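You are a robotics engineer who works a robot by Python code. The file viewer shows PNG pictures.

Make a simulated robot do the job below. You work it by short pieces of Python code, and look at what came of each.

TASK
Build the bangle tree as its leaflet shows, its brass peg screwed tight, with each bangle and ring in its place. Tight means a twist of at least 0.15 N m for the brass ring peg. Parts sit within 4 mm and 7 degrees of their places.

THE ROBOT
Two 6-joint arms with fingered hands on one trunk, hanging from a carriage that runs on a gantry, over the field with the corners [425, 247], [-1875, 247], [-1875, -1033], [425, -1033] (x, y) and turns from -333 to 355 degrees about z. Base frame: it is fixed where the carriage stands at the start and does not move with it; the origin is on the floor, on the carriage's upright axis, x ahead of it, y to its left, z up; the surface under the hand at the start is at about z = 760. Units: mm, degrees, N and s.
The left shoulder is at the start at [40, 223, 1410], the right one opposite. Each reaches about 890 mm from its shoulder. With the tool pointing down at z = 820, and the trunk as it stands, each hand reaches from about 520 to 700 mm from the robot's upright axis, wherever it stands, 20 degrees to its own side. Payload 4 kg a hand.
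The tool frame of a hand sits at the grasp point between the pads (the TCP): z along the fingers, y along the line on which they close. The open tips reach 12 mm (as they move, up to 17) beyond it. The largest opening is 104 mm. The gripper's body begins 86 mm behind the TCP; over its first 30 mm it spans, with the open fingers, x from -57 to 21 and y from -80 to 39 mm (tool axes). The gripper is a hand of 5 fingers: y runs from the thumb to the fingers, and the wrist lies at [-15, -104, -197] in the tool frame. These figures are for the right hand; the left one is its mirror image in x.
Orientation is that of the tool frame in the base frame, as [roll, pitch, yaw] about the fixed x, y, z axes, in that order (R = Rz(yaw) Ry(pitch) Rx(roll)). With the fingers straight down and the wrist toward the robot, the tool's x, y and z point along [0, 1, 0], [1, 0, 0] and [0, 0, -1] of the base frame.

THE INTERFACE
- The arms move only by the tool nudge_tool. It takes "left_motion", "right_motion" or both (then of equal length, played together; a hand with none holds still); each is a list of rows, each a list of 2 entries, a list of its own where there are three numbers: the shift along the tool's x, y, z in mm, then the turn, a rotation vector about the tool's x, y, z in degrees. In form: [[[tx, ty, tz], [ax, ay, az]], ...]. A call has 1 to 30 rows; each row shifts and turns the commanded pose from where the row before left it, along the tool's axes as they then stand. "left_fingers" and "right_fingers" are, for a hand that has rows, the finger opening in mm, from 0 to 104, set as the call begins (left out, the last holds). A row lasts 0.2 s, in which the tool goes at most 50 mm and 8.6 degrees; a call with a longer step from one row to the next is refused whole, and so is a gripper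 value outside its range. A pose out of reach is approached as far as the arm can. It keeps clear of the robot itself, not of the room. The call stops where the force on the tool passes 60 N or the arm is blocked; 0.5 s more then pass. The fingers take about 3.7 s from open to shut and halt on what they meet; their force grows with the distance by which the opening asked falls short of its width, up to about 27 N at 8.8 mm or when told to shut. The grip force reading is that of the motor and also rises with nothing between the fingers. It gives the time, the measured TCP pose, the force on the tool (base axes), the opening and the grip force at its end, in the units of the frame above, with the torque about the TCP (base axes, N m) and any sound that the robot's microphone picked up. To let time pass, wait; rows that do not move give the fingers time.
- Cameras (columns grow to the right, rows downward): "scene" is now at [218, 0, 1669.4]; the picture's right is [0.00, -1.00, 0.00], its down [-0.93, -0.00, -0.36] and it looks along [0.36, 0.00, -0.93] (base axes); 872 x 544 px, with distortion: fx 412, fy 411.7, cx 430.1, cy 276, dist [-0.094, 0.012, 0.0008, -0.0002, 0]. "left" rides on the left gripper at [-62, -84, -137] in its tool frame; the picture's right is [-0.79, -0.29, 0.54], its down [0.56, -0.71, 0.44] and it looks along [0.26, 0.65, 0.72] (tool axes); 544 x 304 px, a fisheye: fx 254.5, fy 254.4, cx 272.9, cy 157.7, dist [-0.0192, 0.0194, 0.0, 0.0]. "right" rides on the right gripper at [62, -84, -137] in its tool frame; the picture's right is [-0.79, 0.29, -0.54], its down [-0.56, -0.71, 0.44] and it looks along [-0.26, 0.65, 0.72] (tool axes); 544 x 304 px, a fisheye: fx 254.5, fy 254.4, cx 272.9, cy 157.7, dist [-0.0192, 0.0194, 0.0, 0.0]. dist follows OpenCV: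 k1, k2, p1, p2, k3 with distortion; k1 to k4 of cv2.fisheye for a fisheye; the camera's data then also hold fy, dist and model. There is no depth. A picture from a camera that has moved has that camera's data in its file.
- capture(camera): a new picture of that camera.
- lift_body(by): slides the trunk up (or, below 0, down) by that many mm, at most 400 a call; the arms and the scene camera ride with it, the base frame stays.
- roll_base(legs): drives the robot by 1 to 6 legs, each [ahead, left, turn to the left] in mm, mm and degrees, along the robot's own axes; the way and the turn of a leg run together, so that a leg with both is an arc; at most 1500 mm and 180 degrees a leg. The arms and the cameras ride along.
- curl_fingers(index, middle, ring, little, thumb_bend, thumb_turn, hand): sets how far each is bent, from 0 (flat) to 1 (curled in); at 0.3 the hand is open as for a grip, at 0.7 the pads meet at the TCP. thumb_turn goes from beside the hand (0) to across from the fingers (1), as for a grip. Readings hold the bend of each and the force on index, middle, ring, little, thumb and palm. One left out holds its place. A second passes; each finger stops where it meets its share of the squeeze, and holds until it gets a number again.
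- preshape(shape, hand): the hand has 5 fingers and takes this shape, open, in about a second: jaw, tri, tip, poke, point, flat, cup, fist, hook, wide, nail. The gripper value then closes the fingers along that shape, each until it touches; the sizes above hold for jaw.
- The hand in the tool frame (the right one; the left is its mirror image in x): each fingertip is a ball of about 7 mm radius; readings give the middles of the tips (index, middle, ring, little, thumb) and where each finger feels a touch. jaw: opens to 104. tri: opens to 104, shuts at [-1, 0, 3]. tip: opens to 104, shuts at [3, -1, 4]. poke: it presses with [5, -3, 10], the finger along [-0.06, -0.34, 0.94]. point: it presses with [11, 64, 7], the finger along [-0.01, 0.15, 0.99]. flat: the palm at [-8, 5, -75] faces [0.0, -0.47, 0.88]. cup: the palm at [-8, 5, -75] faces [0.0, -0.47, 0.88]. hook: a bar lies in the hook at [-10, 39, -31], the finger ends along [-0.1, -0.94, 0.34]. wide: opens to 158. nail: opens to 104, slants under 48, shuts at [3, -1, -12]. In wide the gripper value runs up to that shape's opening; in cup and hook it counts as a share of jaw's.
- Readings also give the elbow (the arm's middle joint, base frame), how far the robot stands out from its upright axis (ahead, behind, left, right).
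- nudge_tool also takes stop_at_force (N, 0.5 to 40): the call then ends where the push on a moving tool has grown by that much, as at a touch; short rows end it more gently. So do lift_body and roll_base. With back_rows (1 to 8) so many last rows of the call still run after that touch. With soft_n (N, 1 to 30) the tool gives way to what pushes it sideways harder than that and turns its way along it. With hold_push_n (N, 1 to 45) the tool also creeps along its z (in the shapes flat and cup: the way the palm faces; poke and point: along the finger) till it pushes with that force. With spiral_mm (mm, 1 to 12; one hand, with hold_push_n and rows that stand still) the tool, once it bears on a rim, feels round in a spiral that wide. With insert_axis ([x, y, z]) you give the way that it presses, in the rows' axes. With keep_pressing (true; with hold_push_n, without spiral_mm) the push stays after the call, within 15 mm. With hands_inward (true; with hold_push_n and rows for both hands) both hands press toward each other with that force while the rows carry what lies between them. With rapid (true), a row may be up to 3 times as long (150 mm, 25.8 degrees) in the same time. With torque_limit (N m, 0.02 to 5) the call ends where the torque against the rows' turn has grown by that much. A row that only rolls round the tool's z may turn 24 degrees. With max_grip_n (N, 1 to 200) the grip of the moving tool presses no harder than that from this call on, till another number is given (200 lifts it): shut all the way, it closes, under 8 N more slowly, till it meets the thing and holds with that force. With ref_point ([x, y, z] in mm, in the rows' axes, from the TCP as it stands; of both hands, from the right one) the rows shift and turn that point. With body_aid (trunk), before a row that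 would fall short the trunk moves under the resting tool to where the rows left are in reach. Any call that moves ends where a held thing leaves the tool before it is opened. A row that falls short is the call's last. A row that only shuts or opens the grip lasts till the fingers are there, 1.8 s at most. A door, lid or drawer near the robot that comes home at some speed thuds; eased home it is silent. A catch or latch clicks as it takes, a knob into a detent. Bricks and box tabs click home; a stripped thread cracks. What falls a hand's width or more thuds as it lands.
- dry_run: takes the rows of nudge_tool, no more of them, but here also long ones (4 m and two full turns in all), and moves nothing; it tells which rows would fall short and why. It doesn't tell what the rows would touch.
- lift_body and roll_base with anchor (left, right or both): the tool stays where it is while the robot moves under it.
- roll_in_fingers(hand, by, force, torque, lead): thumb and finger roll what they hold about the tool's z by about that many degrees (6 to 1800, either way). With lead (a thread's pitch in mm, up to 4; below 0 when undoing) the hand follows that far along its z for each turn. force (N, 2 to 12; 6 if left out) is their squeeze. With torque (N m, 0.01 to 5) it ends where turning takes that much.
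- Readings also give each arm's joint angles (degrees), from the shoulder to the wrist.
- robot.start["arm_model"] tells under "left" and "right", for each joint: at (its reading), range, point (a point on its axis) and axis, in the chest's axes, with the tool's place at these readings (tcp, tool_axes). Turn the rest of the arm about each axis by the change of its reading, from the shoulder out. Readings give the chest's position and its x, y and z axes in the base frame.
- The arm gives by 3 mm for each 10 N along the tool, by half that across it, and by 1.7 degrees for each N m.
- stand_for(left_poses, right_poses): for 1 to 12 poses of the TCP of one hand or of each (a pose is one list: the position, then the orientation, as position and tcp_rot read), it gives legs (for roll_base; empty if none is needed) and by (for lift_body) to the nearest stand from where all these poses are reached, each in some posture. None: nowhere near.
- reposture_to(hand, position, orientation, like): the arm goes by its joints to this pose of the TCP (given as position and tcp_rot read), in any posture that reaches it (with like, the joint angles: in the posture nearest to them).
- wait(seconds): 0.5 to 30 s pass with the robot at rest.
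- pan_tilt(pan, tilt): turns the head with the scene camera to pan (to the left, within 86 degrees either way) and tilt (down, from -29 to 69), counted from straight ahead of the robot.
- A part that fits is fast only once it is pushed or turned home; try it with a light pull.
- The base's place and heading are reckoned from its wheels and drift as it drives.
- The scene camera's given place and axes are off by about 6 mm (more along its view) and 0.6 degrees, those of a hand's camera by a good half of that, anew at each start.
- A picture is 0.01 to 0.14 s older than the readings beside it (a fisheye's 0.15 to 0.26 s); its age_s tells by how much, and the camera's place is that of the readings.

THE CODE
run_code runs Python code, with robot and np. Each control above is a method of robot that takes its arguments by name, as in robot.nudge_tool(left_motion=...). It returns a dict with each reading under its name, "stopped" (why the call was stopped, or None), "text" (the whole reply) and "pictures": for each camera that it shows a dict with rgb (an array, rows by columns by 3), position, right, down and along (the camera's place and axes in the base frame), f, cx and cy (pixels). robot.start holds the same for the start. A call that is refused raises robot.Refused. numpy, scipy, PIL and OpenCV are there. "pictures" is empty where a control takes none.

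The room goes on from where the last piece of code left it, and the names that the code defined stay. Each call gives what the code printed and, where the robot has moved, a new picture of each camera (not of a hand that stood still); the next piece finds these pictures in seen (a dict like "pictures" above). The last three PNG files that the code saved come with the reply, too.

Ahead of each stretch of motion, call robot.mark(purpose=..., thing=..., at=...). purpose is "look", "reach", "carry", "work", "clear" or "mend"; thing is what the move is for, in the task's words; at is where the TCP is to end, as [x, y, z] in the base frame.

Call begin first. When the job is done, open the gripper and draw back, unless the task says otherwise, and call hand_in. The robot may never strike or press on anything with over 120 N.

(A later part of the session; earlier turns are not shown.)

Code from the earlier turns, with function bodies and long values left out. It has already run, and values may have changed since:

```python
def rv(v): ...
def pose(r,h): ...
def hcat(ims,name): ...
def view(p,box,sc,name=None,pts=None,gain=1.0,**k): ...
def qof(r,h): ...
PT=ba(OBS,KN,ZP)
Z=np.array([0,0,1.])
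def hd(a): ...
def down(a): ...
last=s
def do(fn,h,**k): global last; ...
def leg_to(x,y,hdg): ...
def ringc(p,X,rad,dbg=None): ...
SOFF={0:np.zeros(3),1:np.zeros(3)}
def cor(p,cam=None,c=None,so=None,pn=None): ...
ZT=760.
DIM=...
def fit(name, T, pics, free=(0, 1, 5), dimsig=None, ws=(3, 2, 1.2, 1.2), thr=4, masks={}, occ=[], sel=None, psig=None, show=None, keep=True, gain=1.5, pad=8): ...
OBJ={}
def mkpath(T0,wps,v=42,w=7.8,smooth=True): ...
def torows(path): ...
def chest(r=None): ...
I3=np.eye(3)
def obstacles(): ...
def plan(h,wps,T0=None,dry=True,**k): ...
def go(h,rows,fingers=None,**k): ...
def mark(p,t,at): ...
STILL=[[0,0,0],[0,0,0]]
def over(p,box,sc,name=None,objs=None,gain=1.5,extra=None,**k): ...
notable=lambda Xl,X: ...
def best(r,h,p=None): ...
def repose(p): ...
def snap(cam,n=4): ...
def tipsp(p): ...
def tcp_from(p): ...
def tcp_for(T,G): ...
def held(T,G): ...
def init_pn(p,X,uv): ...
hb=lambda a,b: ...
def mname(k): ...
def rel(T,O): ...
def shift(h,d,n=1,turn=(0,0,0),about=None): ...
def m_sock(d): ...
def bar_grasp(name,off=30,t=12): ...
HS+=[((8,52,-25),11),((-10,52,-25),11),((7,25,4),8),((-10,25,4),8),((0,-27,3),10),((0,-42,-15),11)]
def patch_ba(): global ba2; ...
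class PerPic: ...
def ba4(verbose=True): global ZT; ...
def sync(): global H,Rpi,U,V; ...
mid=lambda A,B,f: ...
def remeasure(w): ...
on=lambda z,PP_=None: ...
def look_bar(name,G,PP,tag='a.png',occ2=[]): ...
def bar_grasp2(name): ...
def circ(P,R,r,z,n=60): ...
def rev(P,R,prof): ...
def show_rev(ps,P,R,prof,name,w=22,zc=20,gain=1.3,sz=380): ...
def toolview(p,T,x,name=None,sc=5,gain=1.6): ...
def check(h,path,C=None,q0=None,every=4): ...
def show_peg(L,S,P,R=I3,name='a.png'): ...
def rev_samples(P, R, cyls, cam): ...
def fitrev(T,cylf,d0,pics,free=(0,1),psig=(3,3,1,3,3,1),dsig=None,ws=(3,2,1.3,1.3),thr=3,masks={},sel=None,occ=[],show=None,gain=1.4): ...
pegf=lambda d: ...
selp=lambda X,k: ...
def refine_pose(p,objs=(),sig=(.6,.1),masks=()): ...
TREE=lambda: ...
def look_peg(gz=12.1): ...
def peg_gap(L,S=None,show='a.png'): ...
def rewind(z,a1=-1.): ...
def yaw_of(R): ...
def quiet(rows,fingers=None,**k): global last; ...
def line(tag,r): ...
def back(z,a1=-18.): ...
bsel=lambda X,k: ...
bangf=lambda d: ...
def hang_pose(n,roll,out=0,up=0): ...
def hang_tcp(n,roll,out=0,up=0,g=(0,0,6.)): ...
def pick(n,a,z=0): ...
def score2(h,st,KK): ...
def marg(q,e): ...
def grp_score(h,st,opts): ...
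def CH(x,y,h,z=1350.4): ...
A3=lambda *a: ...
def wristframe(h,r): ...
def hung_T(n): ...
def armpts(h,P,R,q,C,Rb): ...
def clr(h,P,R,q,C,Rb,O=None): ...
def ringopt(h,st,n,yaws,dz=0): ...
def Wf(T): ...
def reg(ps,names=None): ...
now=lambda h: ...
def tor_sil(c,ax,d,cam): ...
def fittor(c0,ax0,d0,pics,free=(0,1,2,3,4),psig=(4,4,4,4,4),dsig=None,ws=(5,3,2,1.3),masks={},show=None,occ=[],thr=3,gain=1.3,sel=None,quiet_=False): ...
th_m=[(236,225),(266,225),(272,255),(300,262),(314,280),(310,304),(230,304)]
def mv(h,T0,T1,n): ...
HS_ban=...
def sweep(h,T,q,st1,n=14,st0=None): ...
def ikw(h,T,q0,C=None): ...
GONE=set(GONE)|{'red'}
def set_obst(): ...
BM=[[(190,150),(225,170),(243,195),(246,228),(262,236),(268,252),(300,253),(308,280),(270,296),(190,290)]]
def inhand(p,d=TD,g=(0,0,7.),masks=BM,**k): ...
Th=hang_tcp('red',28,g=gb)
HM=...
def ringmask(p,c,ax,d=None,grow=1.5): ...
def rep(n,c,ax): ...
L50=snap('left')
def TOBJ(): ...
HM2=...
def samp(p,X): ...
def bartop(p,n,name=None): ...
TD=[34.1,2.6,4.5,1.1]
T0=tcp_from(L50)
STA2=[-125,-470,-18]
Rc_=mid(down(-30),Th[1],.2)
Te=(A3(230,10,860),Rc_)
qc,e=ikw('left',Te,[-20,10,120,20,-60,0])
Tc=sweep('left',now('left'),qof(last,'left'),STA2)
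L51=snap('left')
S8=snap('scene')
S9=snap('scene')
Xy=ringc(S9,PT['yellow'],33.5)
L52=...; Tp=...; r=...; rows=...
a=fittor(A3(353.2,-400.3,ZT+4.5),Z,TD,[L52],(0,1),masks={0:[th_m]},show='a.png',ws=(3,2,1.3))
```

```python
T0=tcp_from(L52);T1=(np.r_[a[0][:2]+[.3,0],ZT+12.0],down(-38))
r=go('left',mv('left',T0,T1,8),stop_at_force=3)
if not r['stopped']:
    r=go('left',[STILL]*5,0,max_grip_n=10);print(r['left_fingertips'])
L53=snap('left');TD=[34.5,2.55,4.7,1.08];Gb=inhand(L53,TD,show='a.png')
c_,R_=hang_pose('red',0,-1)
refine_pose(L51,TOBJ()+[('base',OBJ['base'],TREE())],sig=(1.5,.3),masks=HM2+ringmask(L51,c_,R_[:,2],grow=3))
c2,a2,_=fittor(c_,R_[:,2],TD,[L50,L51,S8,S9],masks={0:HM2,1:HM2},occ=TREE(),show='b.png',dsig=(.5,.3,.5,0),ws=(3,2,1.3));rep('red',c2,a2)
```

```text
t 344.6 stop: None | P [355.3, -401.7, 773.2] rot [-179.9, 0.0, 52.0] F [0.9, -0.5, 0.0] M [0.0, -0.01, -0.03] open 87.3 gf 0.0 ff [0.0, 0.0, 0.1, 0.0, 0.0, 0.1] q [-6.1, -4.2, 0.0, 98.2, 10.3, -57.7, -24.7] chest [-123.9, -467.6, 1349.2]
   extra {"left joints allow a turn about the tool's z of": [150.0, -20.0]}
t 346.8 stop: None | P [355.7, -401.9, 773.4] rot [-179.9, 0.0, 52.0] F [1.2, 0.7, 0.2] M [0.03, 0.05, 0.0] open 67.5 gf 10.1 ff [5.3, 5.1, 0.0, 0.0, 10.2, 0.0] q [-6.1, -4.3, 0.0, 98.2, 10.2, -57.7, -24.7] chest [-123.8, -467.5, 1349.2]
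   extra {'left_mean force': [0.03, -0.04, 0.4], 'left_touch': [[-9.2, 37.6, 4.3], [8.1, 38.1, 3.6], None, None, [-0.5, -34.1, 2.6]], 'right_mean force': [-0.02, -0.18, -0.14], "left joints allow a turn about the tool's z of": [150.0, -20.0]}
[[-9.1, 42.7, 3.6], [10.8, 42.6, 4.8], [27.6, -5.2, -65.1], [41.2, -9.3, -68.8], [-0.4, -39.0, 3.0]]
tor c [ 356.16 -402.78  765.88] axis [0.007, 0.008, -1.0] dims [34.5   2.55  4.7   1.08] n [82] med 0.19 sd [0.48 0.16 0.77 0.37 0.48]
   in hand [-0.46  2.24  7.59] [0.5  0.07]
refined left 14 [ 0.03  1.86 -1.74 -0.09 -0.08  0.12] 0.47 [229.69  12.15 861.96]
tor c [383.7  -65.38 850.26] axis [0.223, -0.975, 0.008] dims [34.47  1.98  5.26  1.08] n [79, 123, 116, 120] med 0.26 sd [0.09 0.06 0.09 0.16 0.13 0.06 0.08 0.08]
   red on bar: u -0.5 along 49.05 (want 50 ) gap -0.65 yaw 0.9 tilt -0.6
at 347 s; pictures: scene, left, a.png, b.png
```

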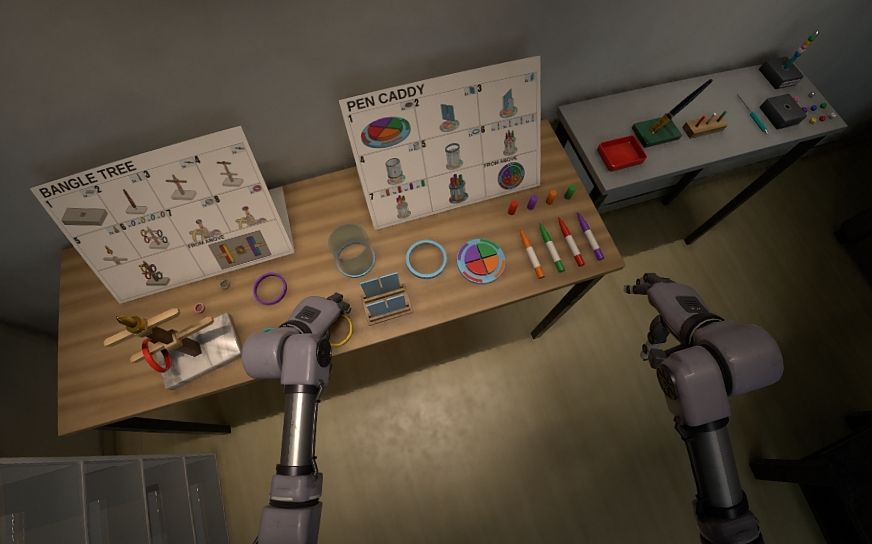

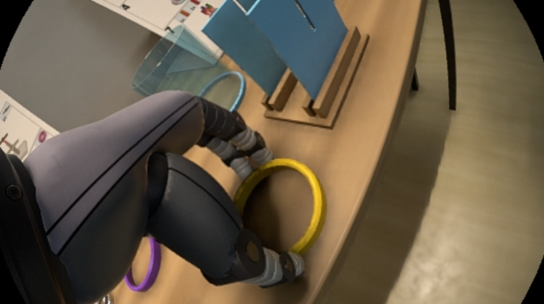

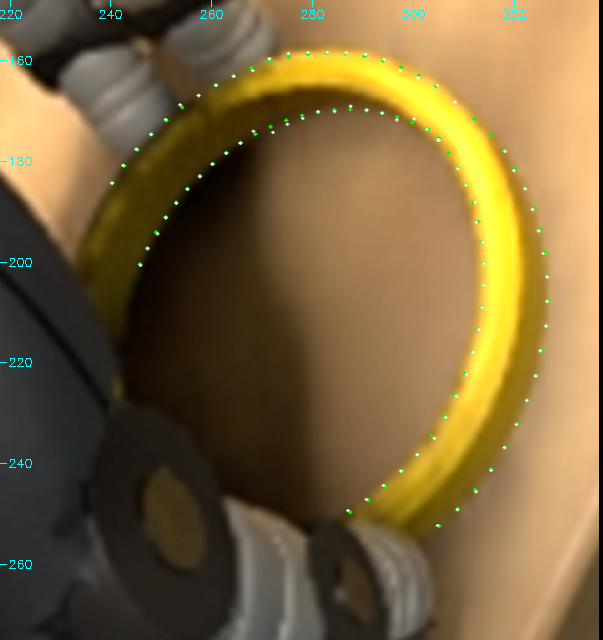

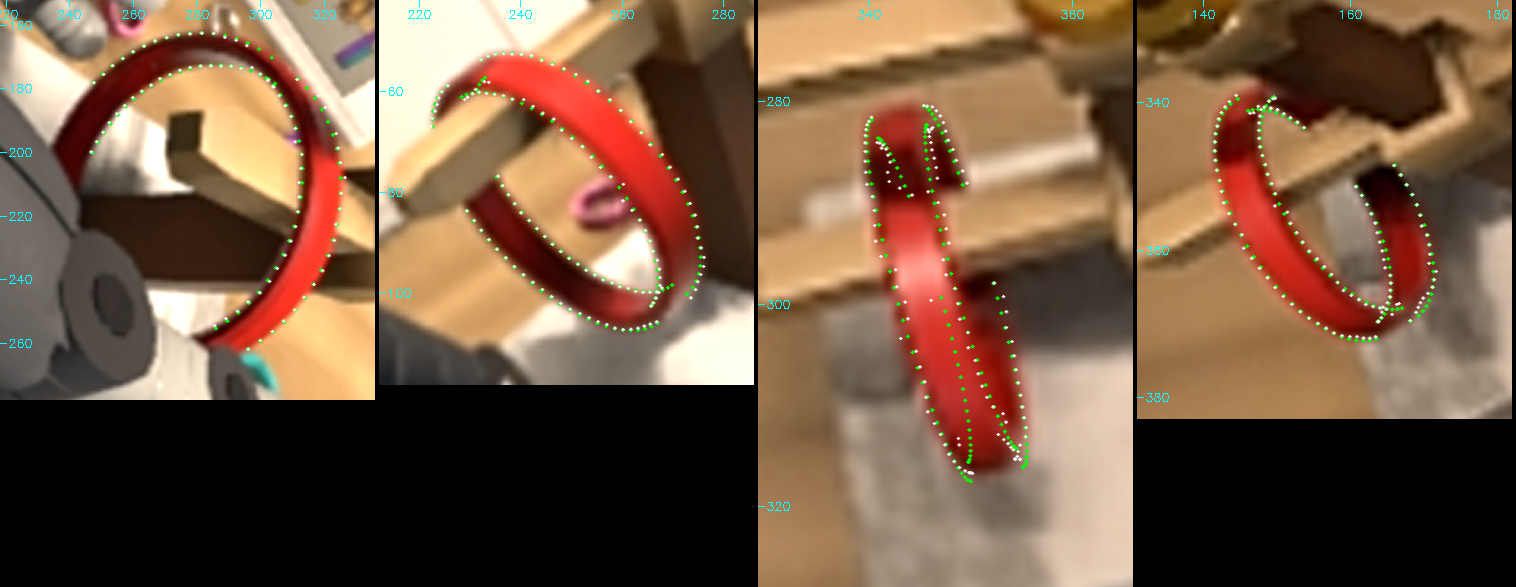

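```python
GONE=set(GONE)|{'yellow'};HS[:]=HS_ban
qh=[0,17,78,90,-60,30]
GR=[[(a,[(*pick('teal',a),[-14,8,94,31,-49,-40])]) for a in (10,25)],
    [(r,[(*hang_tcp('teal',r,55,18),qh),(*hang_tcp('teal',r),qh)]) for r in (32,)],
    [(r,[(*hang_tcp('purple',r,50,18),qh),(*hang_tcp('purple',r),qh)]) for r in (25,35)],
    [(a,[(*pick('purple',a),[9,8,70,34,-50,-44])]) for a in (25,40)]]
GY=[(r,[(*hang_tcp('yellow',r,50,18),qh),(*hang_tcp('yellow',r),qh)]) for r in (15,30)]
OC=[o for o in obstacles() if o[0] in('cabinet','sponge','bottle')]
res=[]
for x in (-150,-120,-90):
  for y in (-120,-80,-40,0,40):
    for hg in (0,8,16,24):
        st=[x,y,hg,1350];o=[grp_score('left',st,GY)]
        if o[0][0]<0: continue
        c=clr('left',*hang_tcp('yellow',o[0][1],50,18),o[0][2][0],*CH(*st),OC)
        for g in GR:
            o.append(grp_score('right',st,g))
            if o[-1][0]<0: break
        res.append((min(a[0] for a in o),st,c,o))
res.sort(key=lambda a:-a[0])
for a_ in res[:10]: print(a_)
```

```text
(3.7, [-150, -80, 0, 1350], (82, 'cabinet', 2), [(3.7, 15, [[1, -1, 99, 67, -49, 34], [3, -8, 93, 63, -48, 29]]), (6.0, 25, [[8, -6, 83, 11, -57, -29]]), (15.1, 32, [[33, 11, 40, 85, -74, 15], [29, 6, 44, 81, -70, 16]]), (18.2, 25, [[18, 13, 78, 84, -70, 34], [17, 6, 79, 78, -68, 33]]), (10.6, 40, [[42, 0, 33, 31, -49, -56]])])
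(2.9, [-120, -80, 0, 1350], (82, 'cabinet', 2), [(2.9, 15, [[-4, -1, 104, 67, -49, 34], [-2, -9, 99, 63, -49, 29]]), (5.5, 25, [[3, -6, 89, 11, -58, -30]]), (18.7, 32, [[23, 12, 56, 85, -74, 21], [21, 7, 58, 80, -71, 21]]), (18.7, 25, [[12, 14, 86, 84, -69, 36], [11, 7, 86, 78, -68, 35]]), (12.2, 40, [[31, 0, 51, 28, -55, -51]])])
(2.1, [-150, -120, 8, 1350], (82, 'cabinet', 2), [(2.1, 15, [[7, -3, 92, 69, -56, 30], [8, -10, 87, 65, -54, 25]]), (8.0, 25, [[3, -4, 88, 8, -56, -21]]), (21.9, 32, [[20, 16, 60, 89, -68, 24], [19, 10, 60, 84, -64, 24]]), (22.2, 25, [[10, 18, 88, 86, -61, 38], [9, 10, 87, 79, -60, 38]]), (15.9, 40, [[30, 4, 52, 29, -53, -44]])])
(2.1, [-90, -80, 0, 1350], (82, 'cabinet', 2), [(2.1, 15, [[-9, -1, 109, 67, -49, 34], [-7, -10, 104, 62, -50, 28]]), (5.0, 25, [[-2, -7, 94, 11, -59, -30]]), (19.1, 32, [[16, 13, 67, 86, -73, 25], [14, 7, 68, 80, -71, 24]]), (19.3, 25, [[7, 15, 93, 85, -68, 38], [6, 7, 93, 78, -68, 36]]), (12.2, 40, [[24, 0, 62, 27, -59, -48]])])
(1.8, [-120, -120, 8, 1350], (82, 'cabinet', 2), [(1.8, 15, [[2, -3, 98, 69, -57, 31], [3, -10, 93, 64, -56, 26]]), (7.0, 25, [[-2, -5, 94, 7, -56, -21]]), (22.1, 32, [[13, 17, 69, 89, -66, 27], [12, 10, 70, 83, -64, 27]]), (22.4, 25, [[4, 19, 95, 86, -59, 40], [4, 10, 94, 78, -60, 39]]), (15.7, 40, [[23, 4, 64, 27, -56, -42]])])
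(1.6, [-90, -120, 8, 1350], (82, 'cabinet', 2), [(1.6, 15, [[-3, -2, 104, 69, -57, 31], [-2, -10, 99, 64, -57, 26]]), (5.9, 25, [[-7, -6, 98, 7, -56, -22]]), (22.3, 32, [[7, 18, 77, 90, -65, 29], [6, 10, 77, 83, -63, 29]]), (22.5, 25, [[-1, 20, 100, 87, -57, 41], [-1, 11, 100, 78, -59, 40]]), (15.5, 40, [[16, 4, 72, 26, -59, -40]])])
(0.6, [-150, -120, 0, 1350], (82, 'cabinet', 2), [(10.0, 15, [[1, 6, 99, 74, -48, 34], [3, -2, 94, 69, -48, 30]]), (0.6, 25, [[8, -11, 81, 5, -56, -29]]), (14.3, 32, [[30, 8, 46, 81, -72, 18], [28, 2, 47, 78, -68, 18]]), (12.9, 25, [[18, 7, 80, 78, -69, 35], [16, 1, 79, 72, -67, 34]]), (8.5, 40, [[41, -3, 34, 27, -48, -52]])])
(-0.3, [-120, -120, 0, 1350], (82, 'cabinet', 2), [(9.7, 15, [[-4, 6, 104, 74, -47, 35], [-2, -2, 99, 68, -48, 30]]), (-0.3, 25, [[3, -12, 87, 5, -57, -30]])])
(-1.3, [-90, -120, 0, 1350], (82, 'cabinet', 2), [(9.5, 15, [[-9, 7, 109, 74, -47, 35], [-7, -2, 104, 68, -48, 30]]), (-1.3, 25, [[-2, -13, 93, 5, -58, -31]])])
at 347 s; pictures: none, as the robot has not moved
```

```python
STR=[-135,-95,0]
def dry_at(h,Ts,st):
    path=[pose(last,h)]+[held(chest(),rel(CH(*st),T)) for T in Ts]
    print('  dry@',robot.dry_run(**{h+'_motion':torows(path)})['text'].split('\n')[0][:400])
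Th=hang_tcp('yellow',35);Tq=hang_tcp('yellow',35,52,18)
print(ikw('left',Th,qh,CH(*STR)),clr('left',*Th,ikw('left',Th,qh,CH(*STR))[0],*CH(*STR),obstacles()))
dry_at('left',[Tq,Th,(Th[0]-[0,15,0],Th[1]),(Th[0]-[0,30,0],Th[1])],STR)
for a_ in (20,30): 
    T=pick('teal',a_);q=ikw('right',T,[-14,8,94,31,-49,-40],CH(*STR))[0];print(q,clr('right',*T,q,*CH(*STR),obstacles()[1:]));dry_at('right',[T,(T[0]+[0,15,0],T[1])],STR)
P,R=now('left');Tc=(A3(290,-370,935),mid(down(-32),rv([0,0,-18])@Th[1],.3))
rows=plan('left',[(P+[-3,3,32],R,14),Tc],T0=(P,R))
qc,e=ikw('left',Tc,[-20,10,120,20,-60,0]);Te=sweep('left',Tc,qc,STR);sweep('right',now('right'),qof(last,'right'),STR)
check('left',mkpath(Te,[(A3(335,20,958),mid(Te[1],Th[1],.85)),Tq,Th]),CH(*STR),qc,3)
```

```text
(array([  1.77,  -8.78,  99.45,  48.9 , -59.2 ,  56.69]), np.float64(0.01002338741621574)) (11, 'long', 18)
  dry@ left hand would fall short: row 4 (row 4: the arm would meet the robot's body; short by 15.0 mm and 0.0 degrees; another posture of the arm reaches the last pose; with body_aid the robot looks for a place from which the rows are in reach)
[  4.62  -9.62  85.14   4.35 -55.2  -23.59] (30, 'base', 12)
  dry@ every row is in reach
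[  6.15  -7.1   84.97  12.99 -59.45 -34.72] (21, 'base', 12)
  dry@ every row is in reach
rows 9
   0 [ 355. -401.  773.] [ -6.  -4.  98.  10. -58. -25.] err 0.0 dq 0
   4 [ 343. -394.  823.] [ -8.  -3. 110.  12. -68. -18.] err 0.0 dq 5
   8 [ 293. -372.  928.] [-16.  15. 132.  32. -78.  20.] err 0.0 dq 9
   9 [ 290. -370.  935.] [-17.  17. 133.  33. -78.  23.] err 0.0 dq 3
  clear {'table': (1, 0, 16), 'tube': (43, 0, 13), 'rack': (27, 0, 12), 'plates': (31, 0, 12)}
  dry: every row is in reach
left fingertips at the last pose, as now bent (base frame): [[327.0, -392.0, 930.0], [332.0, -376.0, 922.0], [307.0, -318.0, 980.0], [309.0, -302.0, 977.0], [252.0, -357.0, 936.0]]
 sweep left end [229.13 124.33 934.96] {'short': (39, np.float64(0.54), 13), 'post': (34, np.float64(0.46), 13), 'peg': (42, np.float64(0.54), 12), 'long': (68, np.float64(0.62), 13), 'red': (46, np.float64(0.62), 15), 'cabinet': (78, np.float64(1.0), 27)}
 sweep right end [ 274.56 -448.55  943.87] {'plates': (88, np.float64(0.92), 14)}
   0 [229. 124. 935.] [-17.  17. 133.  33. -78.  23.] err 0.0 dq 0
   3 [255.  99. 941.] [-13.  17. 129.  41. -76.  34.] err 0.0 dq 5
   6 [294.  61. 949.] [ -8.  14. 121.  50. -71.  46.] err 0.0 dq 4
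   9 [336.  20. 957.] [ -5.   7. 113.  55. -64.  57.] err 0.0 dq 3
   12 [386. -59. 944.] [  1.  -7. 101.  50. -60.  58.] err 0.0 dq 4
   13 [387. -68. 941.] [  2.  -9.  99.  49. -59.  57.] err 0.0 dq 1
  clear {'post': (33, 13, 15), 'long': (11, 13, 18), 'short': (19, 12, 16), 'peg': (32, 13, 16), 'red': (14, 13, 13)}
at 347 s; pictures: scene
```

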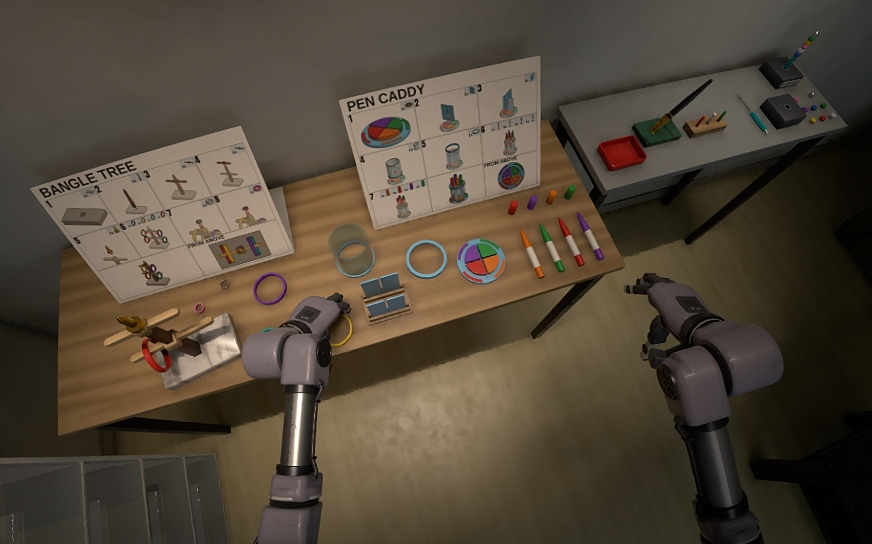

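```python
P,R=now('left');Tc=(A3(280,-420,940),mid(down(-32),rv([0,0,-18])@Th[1],.35))
rows=plan('left',[(P+[-4,3,32],R,14),Tc],T0=(P,R))
qc,e=ikw('left',Tc,[-20,10,120,20,-60,0]);Te=sweep('left',Tc,qc,STR)
mark('carry','yellow bangle',Th[0])
r=go('left',rows);print(r.get('left_touch'))
```

```text
rows 10
   0 [ 355. -401.  773.] [ -6.  -4.  98.  10. -58. -25.] err 0.0 dq 0
   4 [ 343. -401.  819.] [ -8.  -4. 108.  11. -67. -20.] err 0.0 dq 4
   8 [ 293. -416.  915.] [-12.   0. 128.  23. -83.  11.] err 0.0 dq 9
   10 [ 280. -420.  940.] [-13.   2. 133.  26. -86.  20.] err 0.0 dq 2
  clear {'table': (1, 0, 16), 'tube': (43, 0, 13), 'rack': (27, 0, 12), 'plates': (31, 0, 12)}
  dry: every row is in reach
left fingertips at the last pose, as now bent (base frame): [[317.0, -441.0, 935.0], [321.0, -425.0, 925.0], [297.0, -364.0, 981.0], [298.0, -349.0, 977.0], [242.0, -408.0, 942.0]]
 sweep left end [234.9   73.67 939.96] {'short': (46, np.float64(0.62), 13), 'post': (43, np.float64(0.54), 13), 'peg': (46, np.float64(0.62), 12), 'long': (74, np.float64(0.69), 13), 'red': (53, np.float64(0.69), 15)}
t 349.3 stop: None | P [281.4, -421.8, 940.1] rot [-171.0, 31.4, 76.6] F [-0.1, 0.2, -0.8] M [-0.02, 0.0, 0.02] open 67.5 gf 10.6 ff [5.4, 5.0, 0.0, 0.1, 10.1, 0.0] q [-13.1, 1.9, 0.0, 132.5, 26.4, -85.4, 19.5] chest [-123.8, -467.5, 1349.2]
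   extra {'left_touch': [[-7.5, 37.4, 5.4], [8.0, 37.9, 4.7], None, None, [-1.2, -33.6, 3.1]], "left joints allow a turn about the tool's z of": [120.0, -20.0]}
[[-7.5, 37.4, 5.4], [8.0, 37.9, 4.7], None, None, [-1.2, -33.6, 3.1]]
at 349 s; pictures: scene, left
```

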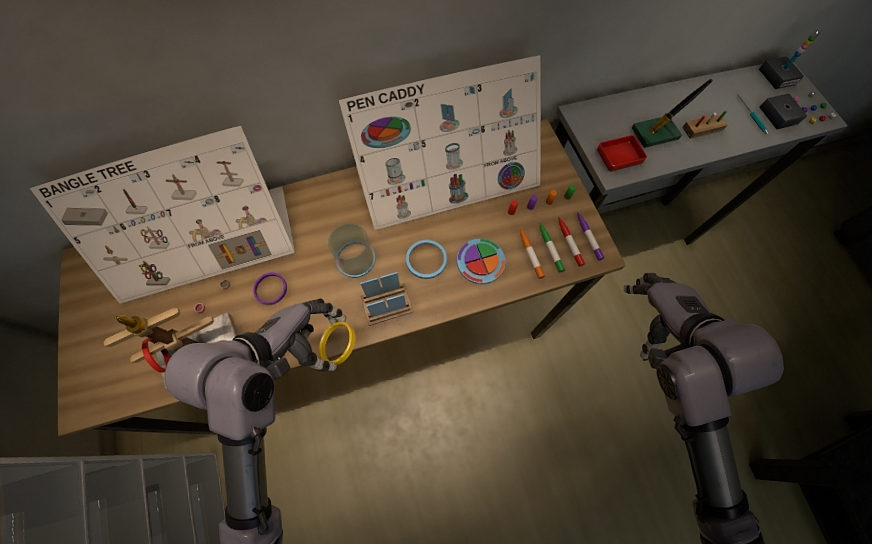

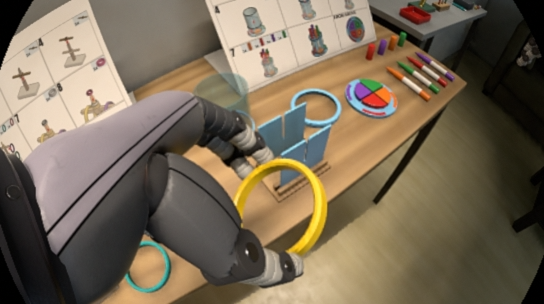

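```python
r=do('roll_base','left',legs=[leg_to(*STR)]);STAND=5;SOFF[5]=SOFF[3].copy()
S10=snap('scene');reg([S10]);L54=snap('left');R2=snap('right')
Gb=inhand(L54,TD)
over(L54,(200,0,440,200),5,'a.png',gain=1.2)
```

```text
t 351.9 stop: None | P [237.2, 67.8, 940.0] rot [-171.1, 31.3, 93.7] F [-0.7, 0.5, -0.2] M [0.04, -0.03, 0.04] open 67.5 gf 9.9 ff [5.2, 5.0, 0.1, 0.0, 10.1, 0.0] q [-13.2, 2.0, 0.0, 132.6, 26.5, -85.4, 19.5] chest [-136.1, -96.0, 1349.8]
   extra {'left_touch': [[-7.5, 38.1, 4.3], [7.7, 38.5, 2.9], None, None, [-0.4, -34.6, 2.7]]}
reg 43 [ 1.15 -0.14 -0.05] med 0.23 [('s', 'silver', [-0.1, 0.2]), ('s', 'purple', [0.1, 0.1]), ('s', 'teal', [0.1, 0.2])]
tor c [239.17  63.28 932.76] axis [-0.114, -0.515, -0.85] dims [34.5   2.55  4.7   1.08] n [84] med 0.13 sd [0.32 0.24 0.68 0.38 0.41]
   in hand [-0.54  2.32  7.56] [0.62 0.51]
at 352 s; pictures: scene, right, left, a.png
```

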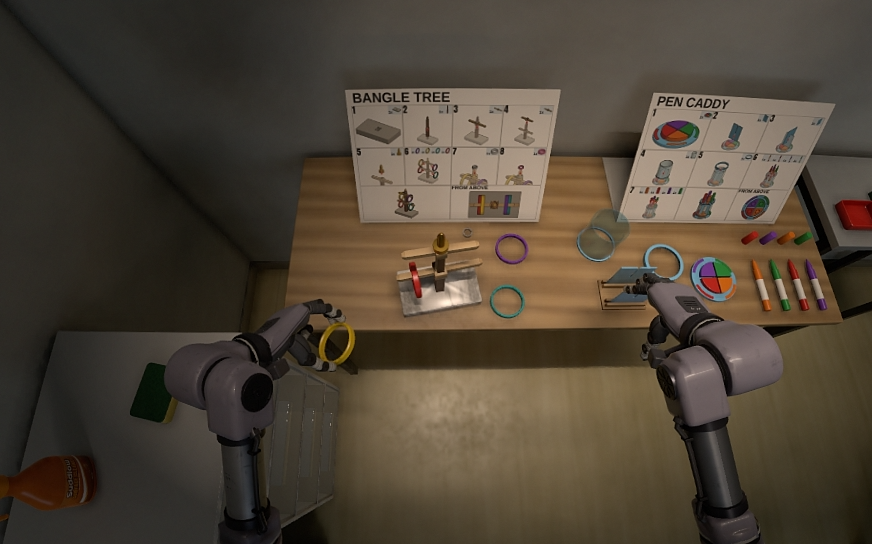

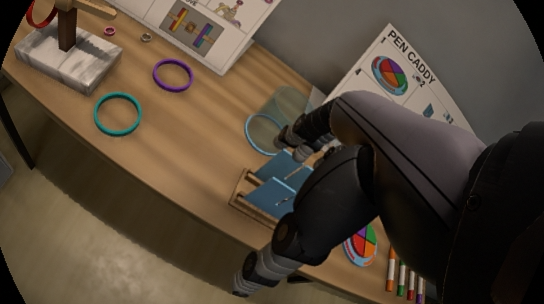

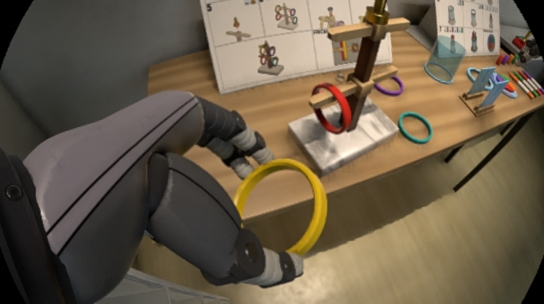

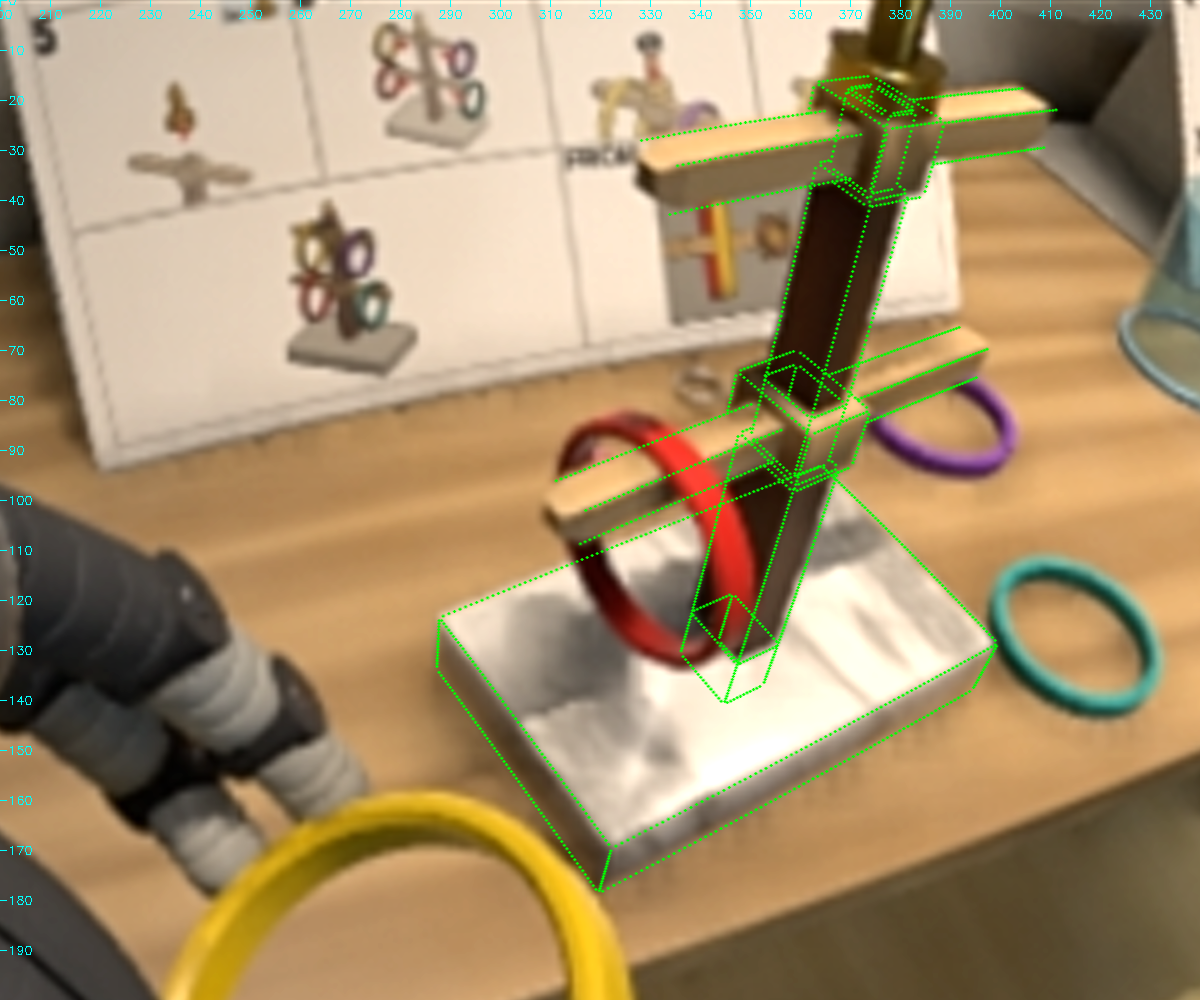

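```python
gb=Gb[0].copy()
Th=hang_tcp('yellow',33,g=gb);T0=tcp_from(L54)
rows=plan('left',[(A3(345,20,958),mid(T0[1],Th[1],.88)),hang_tcp('yellow',33,55,20,gb),(*hang_tcp('yellow',33,22,18,gb),18),(*hang_tcp('yellow',33,1.2,7,gb),12)],T0=T0)
r=go('left',rows+[STILL]*2)
L55=snap('left');S11=snap('scene')
Gb=inhand(L55,TD);c_,R_=held(tcp_from(L55),Gb);RED=(c2,a2)
refine_pose(L55,TOBJ(),sig=(1.5,.3),masks=HM+ringmask(L55,c_,R_[:,2])+ringmask(L55,*RED))
c_,R_=held(tcp_from(L55),Gb);rep('yellow',c_,R_[:,2])
c3,a3,_=fittor(c_,R_[:,2],[34.5,2.4,5,1.08],[L55,S11],masks={0:BM},occ=TREE(),show='a.png',ws=(3,2,1.3));rep('yellow',c3,a3);bartop(S11,'yellow')
over(L55,(200,140,430,270),6.5,'b.png',gain=1.2)
```

```text
rows 15
   0 [238.  68. 939.] [-13.   2. 133.  27. -86.  20.] err 0.0 dq 0
   4 [279.  50. 946.] [-10.   9. 125.  42. -76.  39.] err 0.0 dq 5
   8 [333.  25. 956.] [ -6.   9. 114.  56. -63.  55.] err 0.0 dq 3
   12 [381. -44. 958.] [  0.  -4. 104.  52. -59.  59.] err 0.0 dq 3
   15 [385. -66. 949.] [  1.  -8. 102.  50. -58.  56.] err 0.0 dq 0
  clear {'post': (34, 15, 15), 'long': (18, 15, 18), 'short': (22, 14, 16), 'peg': (35, 15, 16), 'red': (22, 15, 13)}
  dry: every row is in reach
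left fingertips at the last pose, as now bent (base frame): [[425.0, -64.0, 933.0], [415.0, -65.0, 917.0], [355.0, -4.0, 929.0], [344.0, -1.0, 917.0], [352.0, -74.0, 970.0]]
t 355.4 stop: None | P [385.5, -66.5, 949.1] rot [-90.4, 56.7, -171.8] F [0.1, -0.6, 0.2] M [0.01, 0.02, -0.01] open 67.5 gf 9.9 ff [5.3, 5.1, 0.0, 0.1, 10.2, 0.0] q [0.8, -7.8, 0.0, 101.6, 49.9, -58.5, 56.2] chest [-136.1, -95.8, 1349.8]
   extra {'left_mean force': [-0.28, -0.08, -0.12], 'left_touch': [[-7.7, 37.4, 3.1], [8.2, 38.1, 4.3], None, None, [0.2, -34.1, 2.8]], 'right_mean force': [0.18, -0.3, 0.06], "left joints allow a turn about the tool's z of": [100.0, -120.0]}
tor c [393.   -82.23 944.04] axis [0.218, -0.97, -0.111] dims [34.5   2.55  4.7   1.08] n [85] med 0.43 sd [0.49 0.87 0.5  0.67 0.53]
   in hand [ 1.43  6.93 16.39] [2.92 6.84]
refined left 33 [ 0.25  0.63 -0.99  0.01 -0.15 -0.04] 0.39 [384.58 -66.38 949.47]
   yellow on bar: u 2.57 along 31.55 (want 40 ) gap 3.61 yaw 3.9 tilt 6.2
tor c [391.54 -80.91 944.98] axis [0.208, -0.972, -0.113] dims [34.5   2.4   5.    1.08] n [82, 94] med 0.4 sd [0.16 0.16 0.14 0.35 0.26]
   yellow on bar: u 2.29 along 32.52 (want 40 ) gap 4.2 yaw 3.3 tilt 6.2
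   yellow edges [[35.5, 43.3], [35.3, 43.8], [34.4, 44.8]] mid 39.52
at 355 s; pictures: scene, left, a.png, b.png
```

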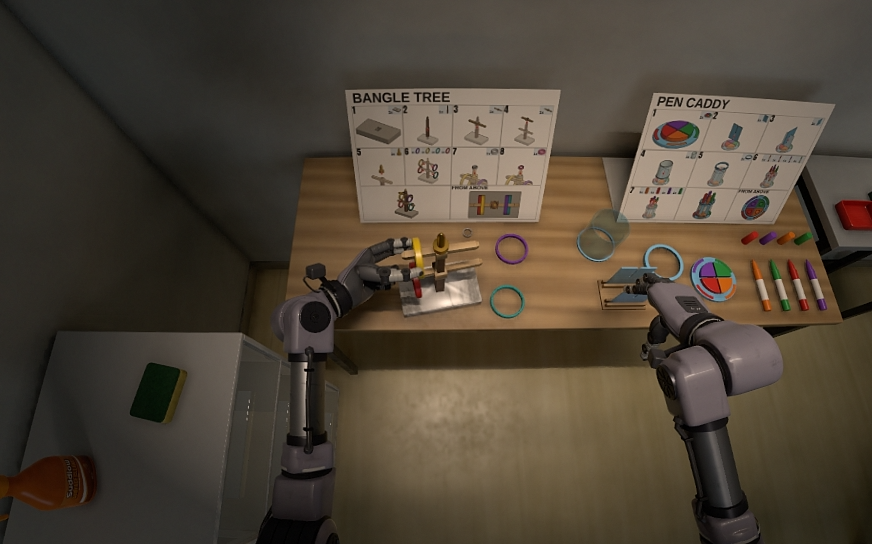

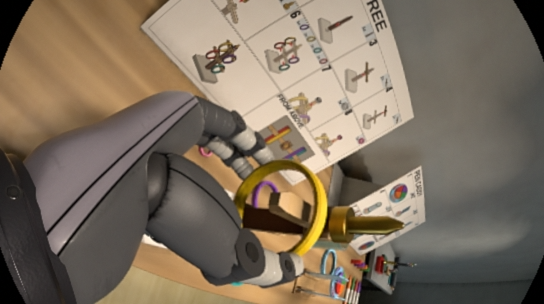

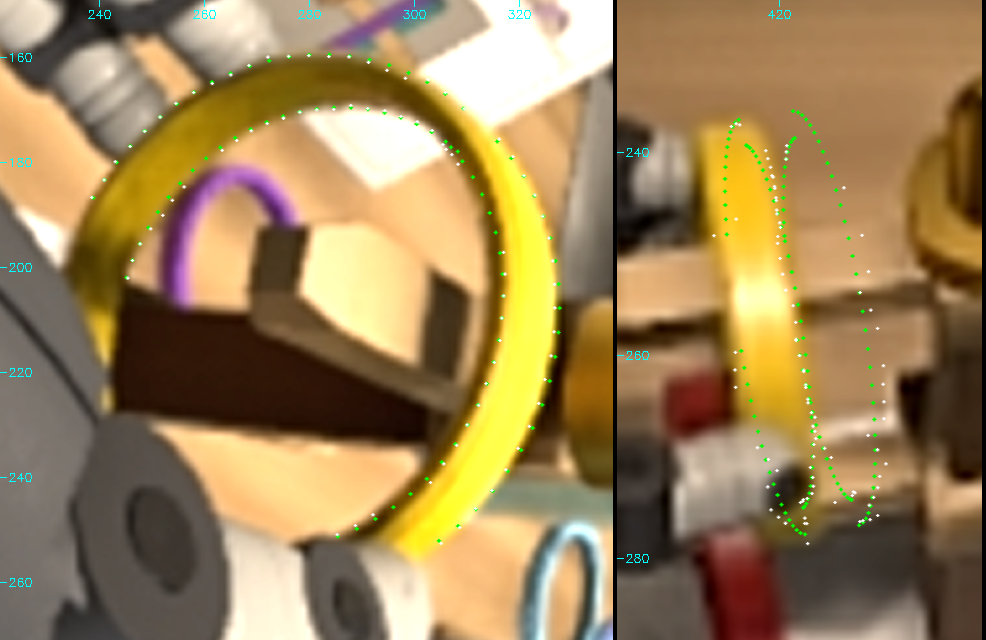

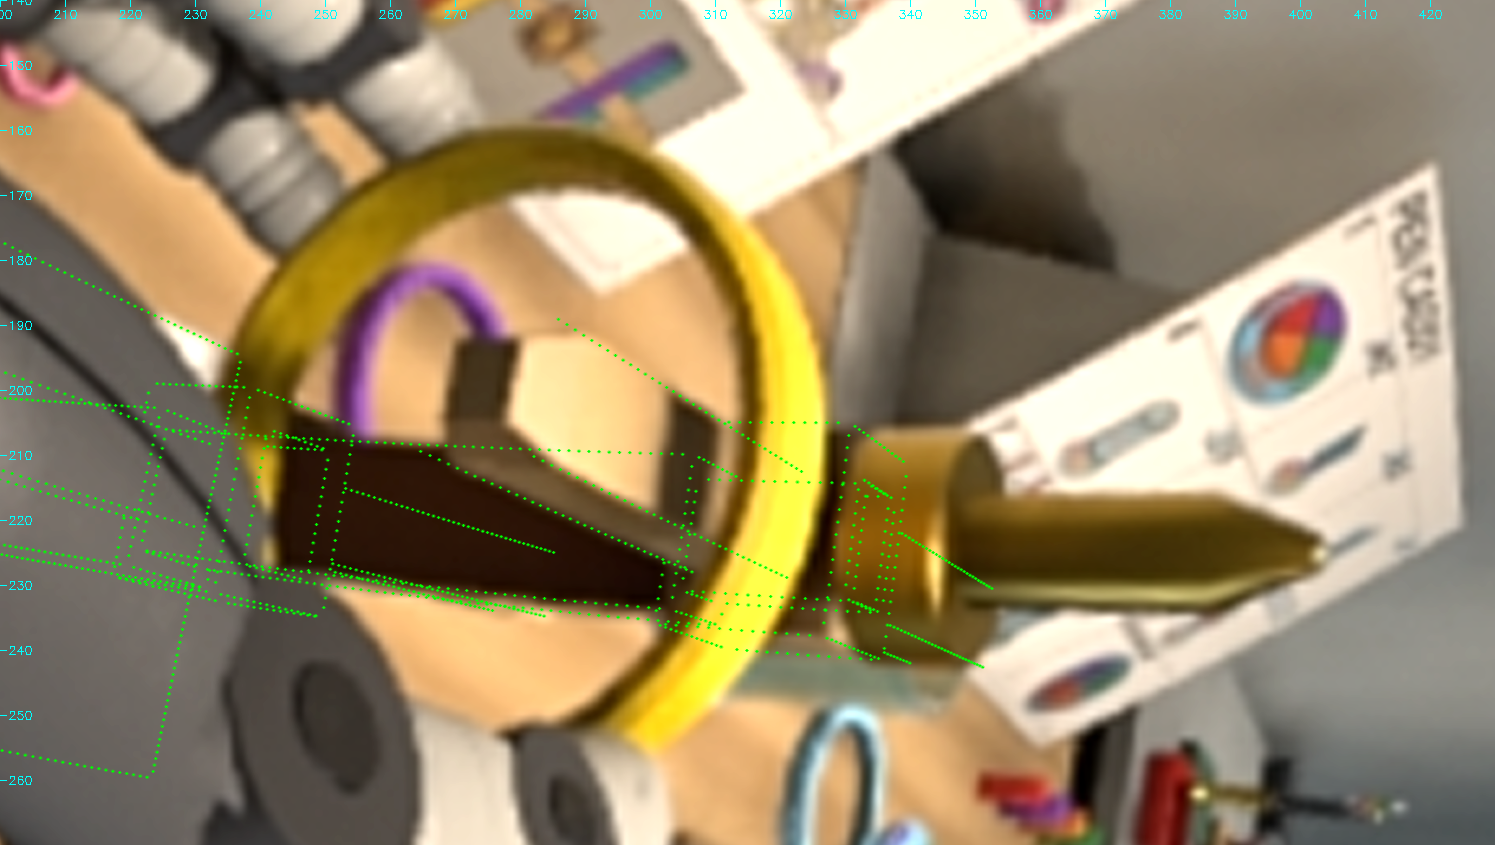

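```python
def chroma(p):
    q={k:v for k,v in p.items() if k!='spl'};f=p['f32'];q['f32']=(f/(f.sum(2,keepdims=True)+25)*500).astype(np.float32);return q
Gb=inhand(L55,TD,g=gb,ws=(1.3,1.3));Gb2=inhand(chroma(L55),TD,g=gb,ws=(2,1.3,1.3),dsig=(0,.5,.5,0))
for G in (Gb,Gb2,(gb,I3)):
    c_,R_=held(tcp_from(L55),G);rep('yellow',c_,R_[:,2])
over(S11,(385,225,490,305),9,'b.png',gain=1.1,extra=tor_sil(c_,R_[:,2],TD,cor(S11)['position']),objs={k:OBJ[k] for k in('short','long')})
Ts=fit('short',OBJ['short'],[S8,S10,L54,L50],free=(0,1,2,5),occ=[('post',OBJ['post'])],keep=False);print(OBJ['short'][0],DIM['short'])
```

```text
tor c [387.75 -73.44 948.74] axis [0.153, -0.988, -0.008] dims [34.5   2.55  4.7   1.08] n [85] med 0.16 sd [0.31 0.55 0.32 0.41 0.33]
   in hand [-0.57  2.12  7.46] [0.04 0.31]
tor c [387.33 -71.81 950.2 ] axis [0.149, -0.989, -0.005] dims [34.5   2.9   3.6   1.08] n [71] med 0.25 sd [0.63 1.14 0.67 0.61 0.58 0.13 0.25]
   in hand [-1.68  1.18  5.78] [0.03 0.01]
   yellow on bar: u -0.32 along 40.49 (want 40 ) gap 7.91 yaw -0.0 tilt 0.2
   yellow on bar: u -0.49 along 42.18 (want 40 ) gap 9.36 yaw -0.3 tilt 0.0
   yellow on bar: u -0.17 along 40.39 (want 40 ) gap 7.78 yaw -0.3 tilt 0.0
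short P [ 394.68 -113.33  955.82] rpy [0.27 0.17 9.03] dims [ 24.66  19.82  21.24  14.23  10.16  12.32  11.98 134.  ] n [256, 240, 222, 174] med 0.2 sd [0.04 0.11 0.03 0.05]
[ 394.31 -113.43  955.54] [ 24.66  19.82  21.24  14.23  10.16  12.32  11.98 134.  ]
at 355 s; pictures: b.png
```

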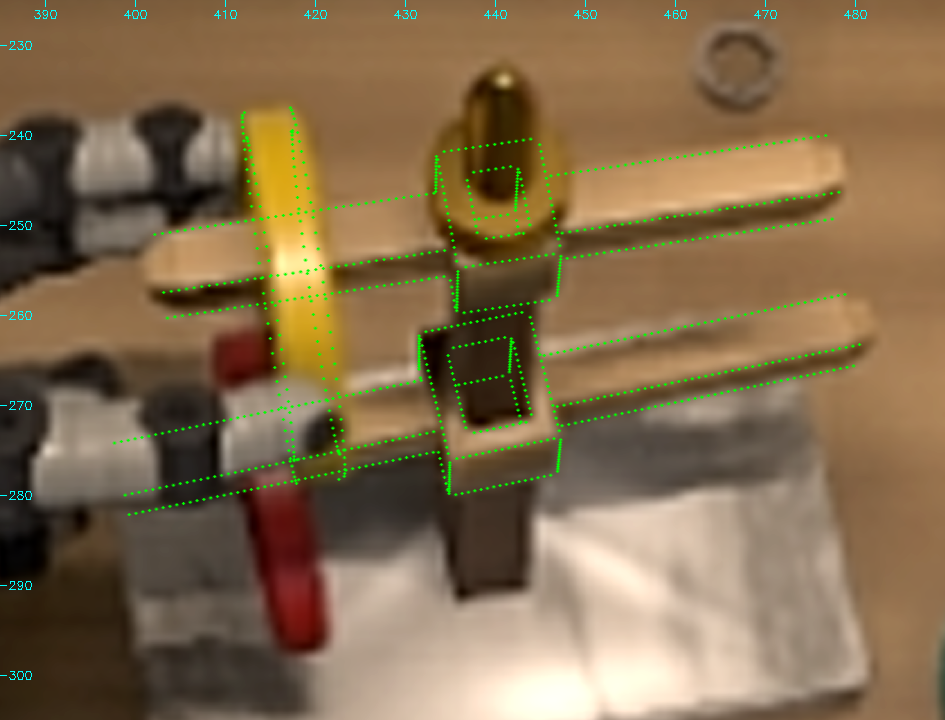

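```python
OBJ['short']=(A3(394.5,-113.4,955.7),rv([0,0,.1])@OBJ['short'][1])
Rb_=OBJ['short'][1]
r=go('left',shift('left',Rb_[:,0]*.2+Rb_[:,1]*.4-Z*7.9,3),stop_at_force=2)
mark('clear','yellow bangle',[300,70,990])
r=go('left',[STILL]*4,92)
L56=snap('left');S12=snap('scene');bartop(S12,'yellow');bartop(S12,'red')
c_,R_=hang_pose('yellow',0)
hcat([view(L56,(190,120,400,304),3.5,gain=1.1,ticks=20),over(S12,(385,225,490,305),7.5,None,gain=1.1,extra=tor_sil(c_,R_[:,2],TD,cor(S11)['position']),objs={k:OBJ[k] for k in('short',)})],'a.png')
```

```text
t 356.3 stop: None | P [384.3, -65.6, 941.6] rot [-90.3, 56.9, -171.5] F [1.0, -0.3, 1.4] M [-0.03, 0.0, 0.04] open 67.4 gf 10.1 ff [5.4, 4.7, 0.1, 0.0, 10.6, 0.1] q [0.7, -7.3, 0.0, 100.6, 50.9, -57.7, 55.1] chest [-136.0, -95.8, 1349.8]
   extra {'left_touch': [[-7.7, 38.1, 3.7], [8.1, 37.8, 3.9], None, None, [-0.5, -34.1, 1.9]], "left joints allow a turn about the tool's z of": [100.0, -130.0]}
t 358.3 stop: None | P [383.3, -65.6, 941.4] rot [-90.5, 56.8, -171.9] F [0.1, 1.1, -1.1] M [-0.01, -0.01, 0.02] open 92.7 gf 0.1 ff [0.1, 0.0, 0.0, 0.0, 0.0, 0.0] q [0.7, -7.3, 0.0, 100.5, 50.9, -57.7, 55.1] chest [-136.1, -95.8, 1349.8]
   extra {'left_mean force': [0.2, 0.1, 0.54], 'right_mean force': [-0.03, -0.09, -0.05], "left joints allow a turn about the tool's z of": [100.0, -130.0]}
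   yellow edges [[37.1, 45.3], [36.0, 46.7], [35.7, 47.5]] mid 41.38
   red edges [[43.1, 58.6], [45.5, 63.9], [46.2, 63.9]] mid 53.53
at 358 s; pictures: scene, left, a.png
```

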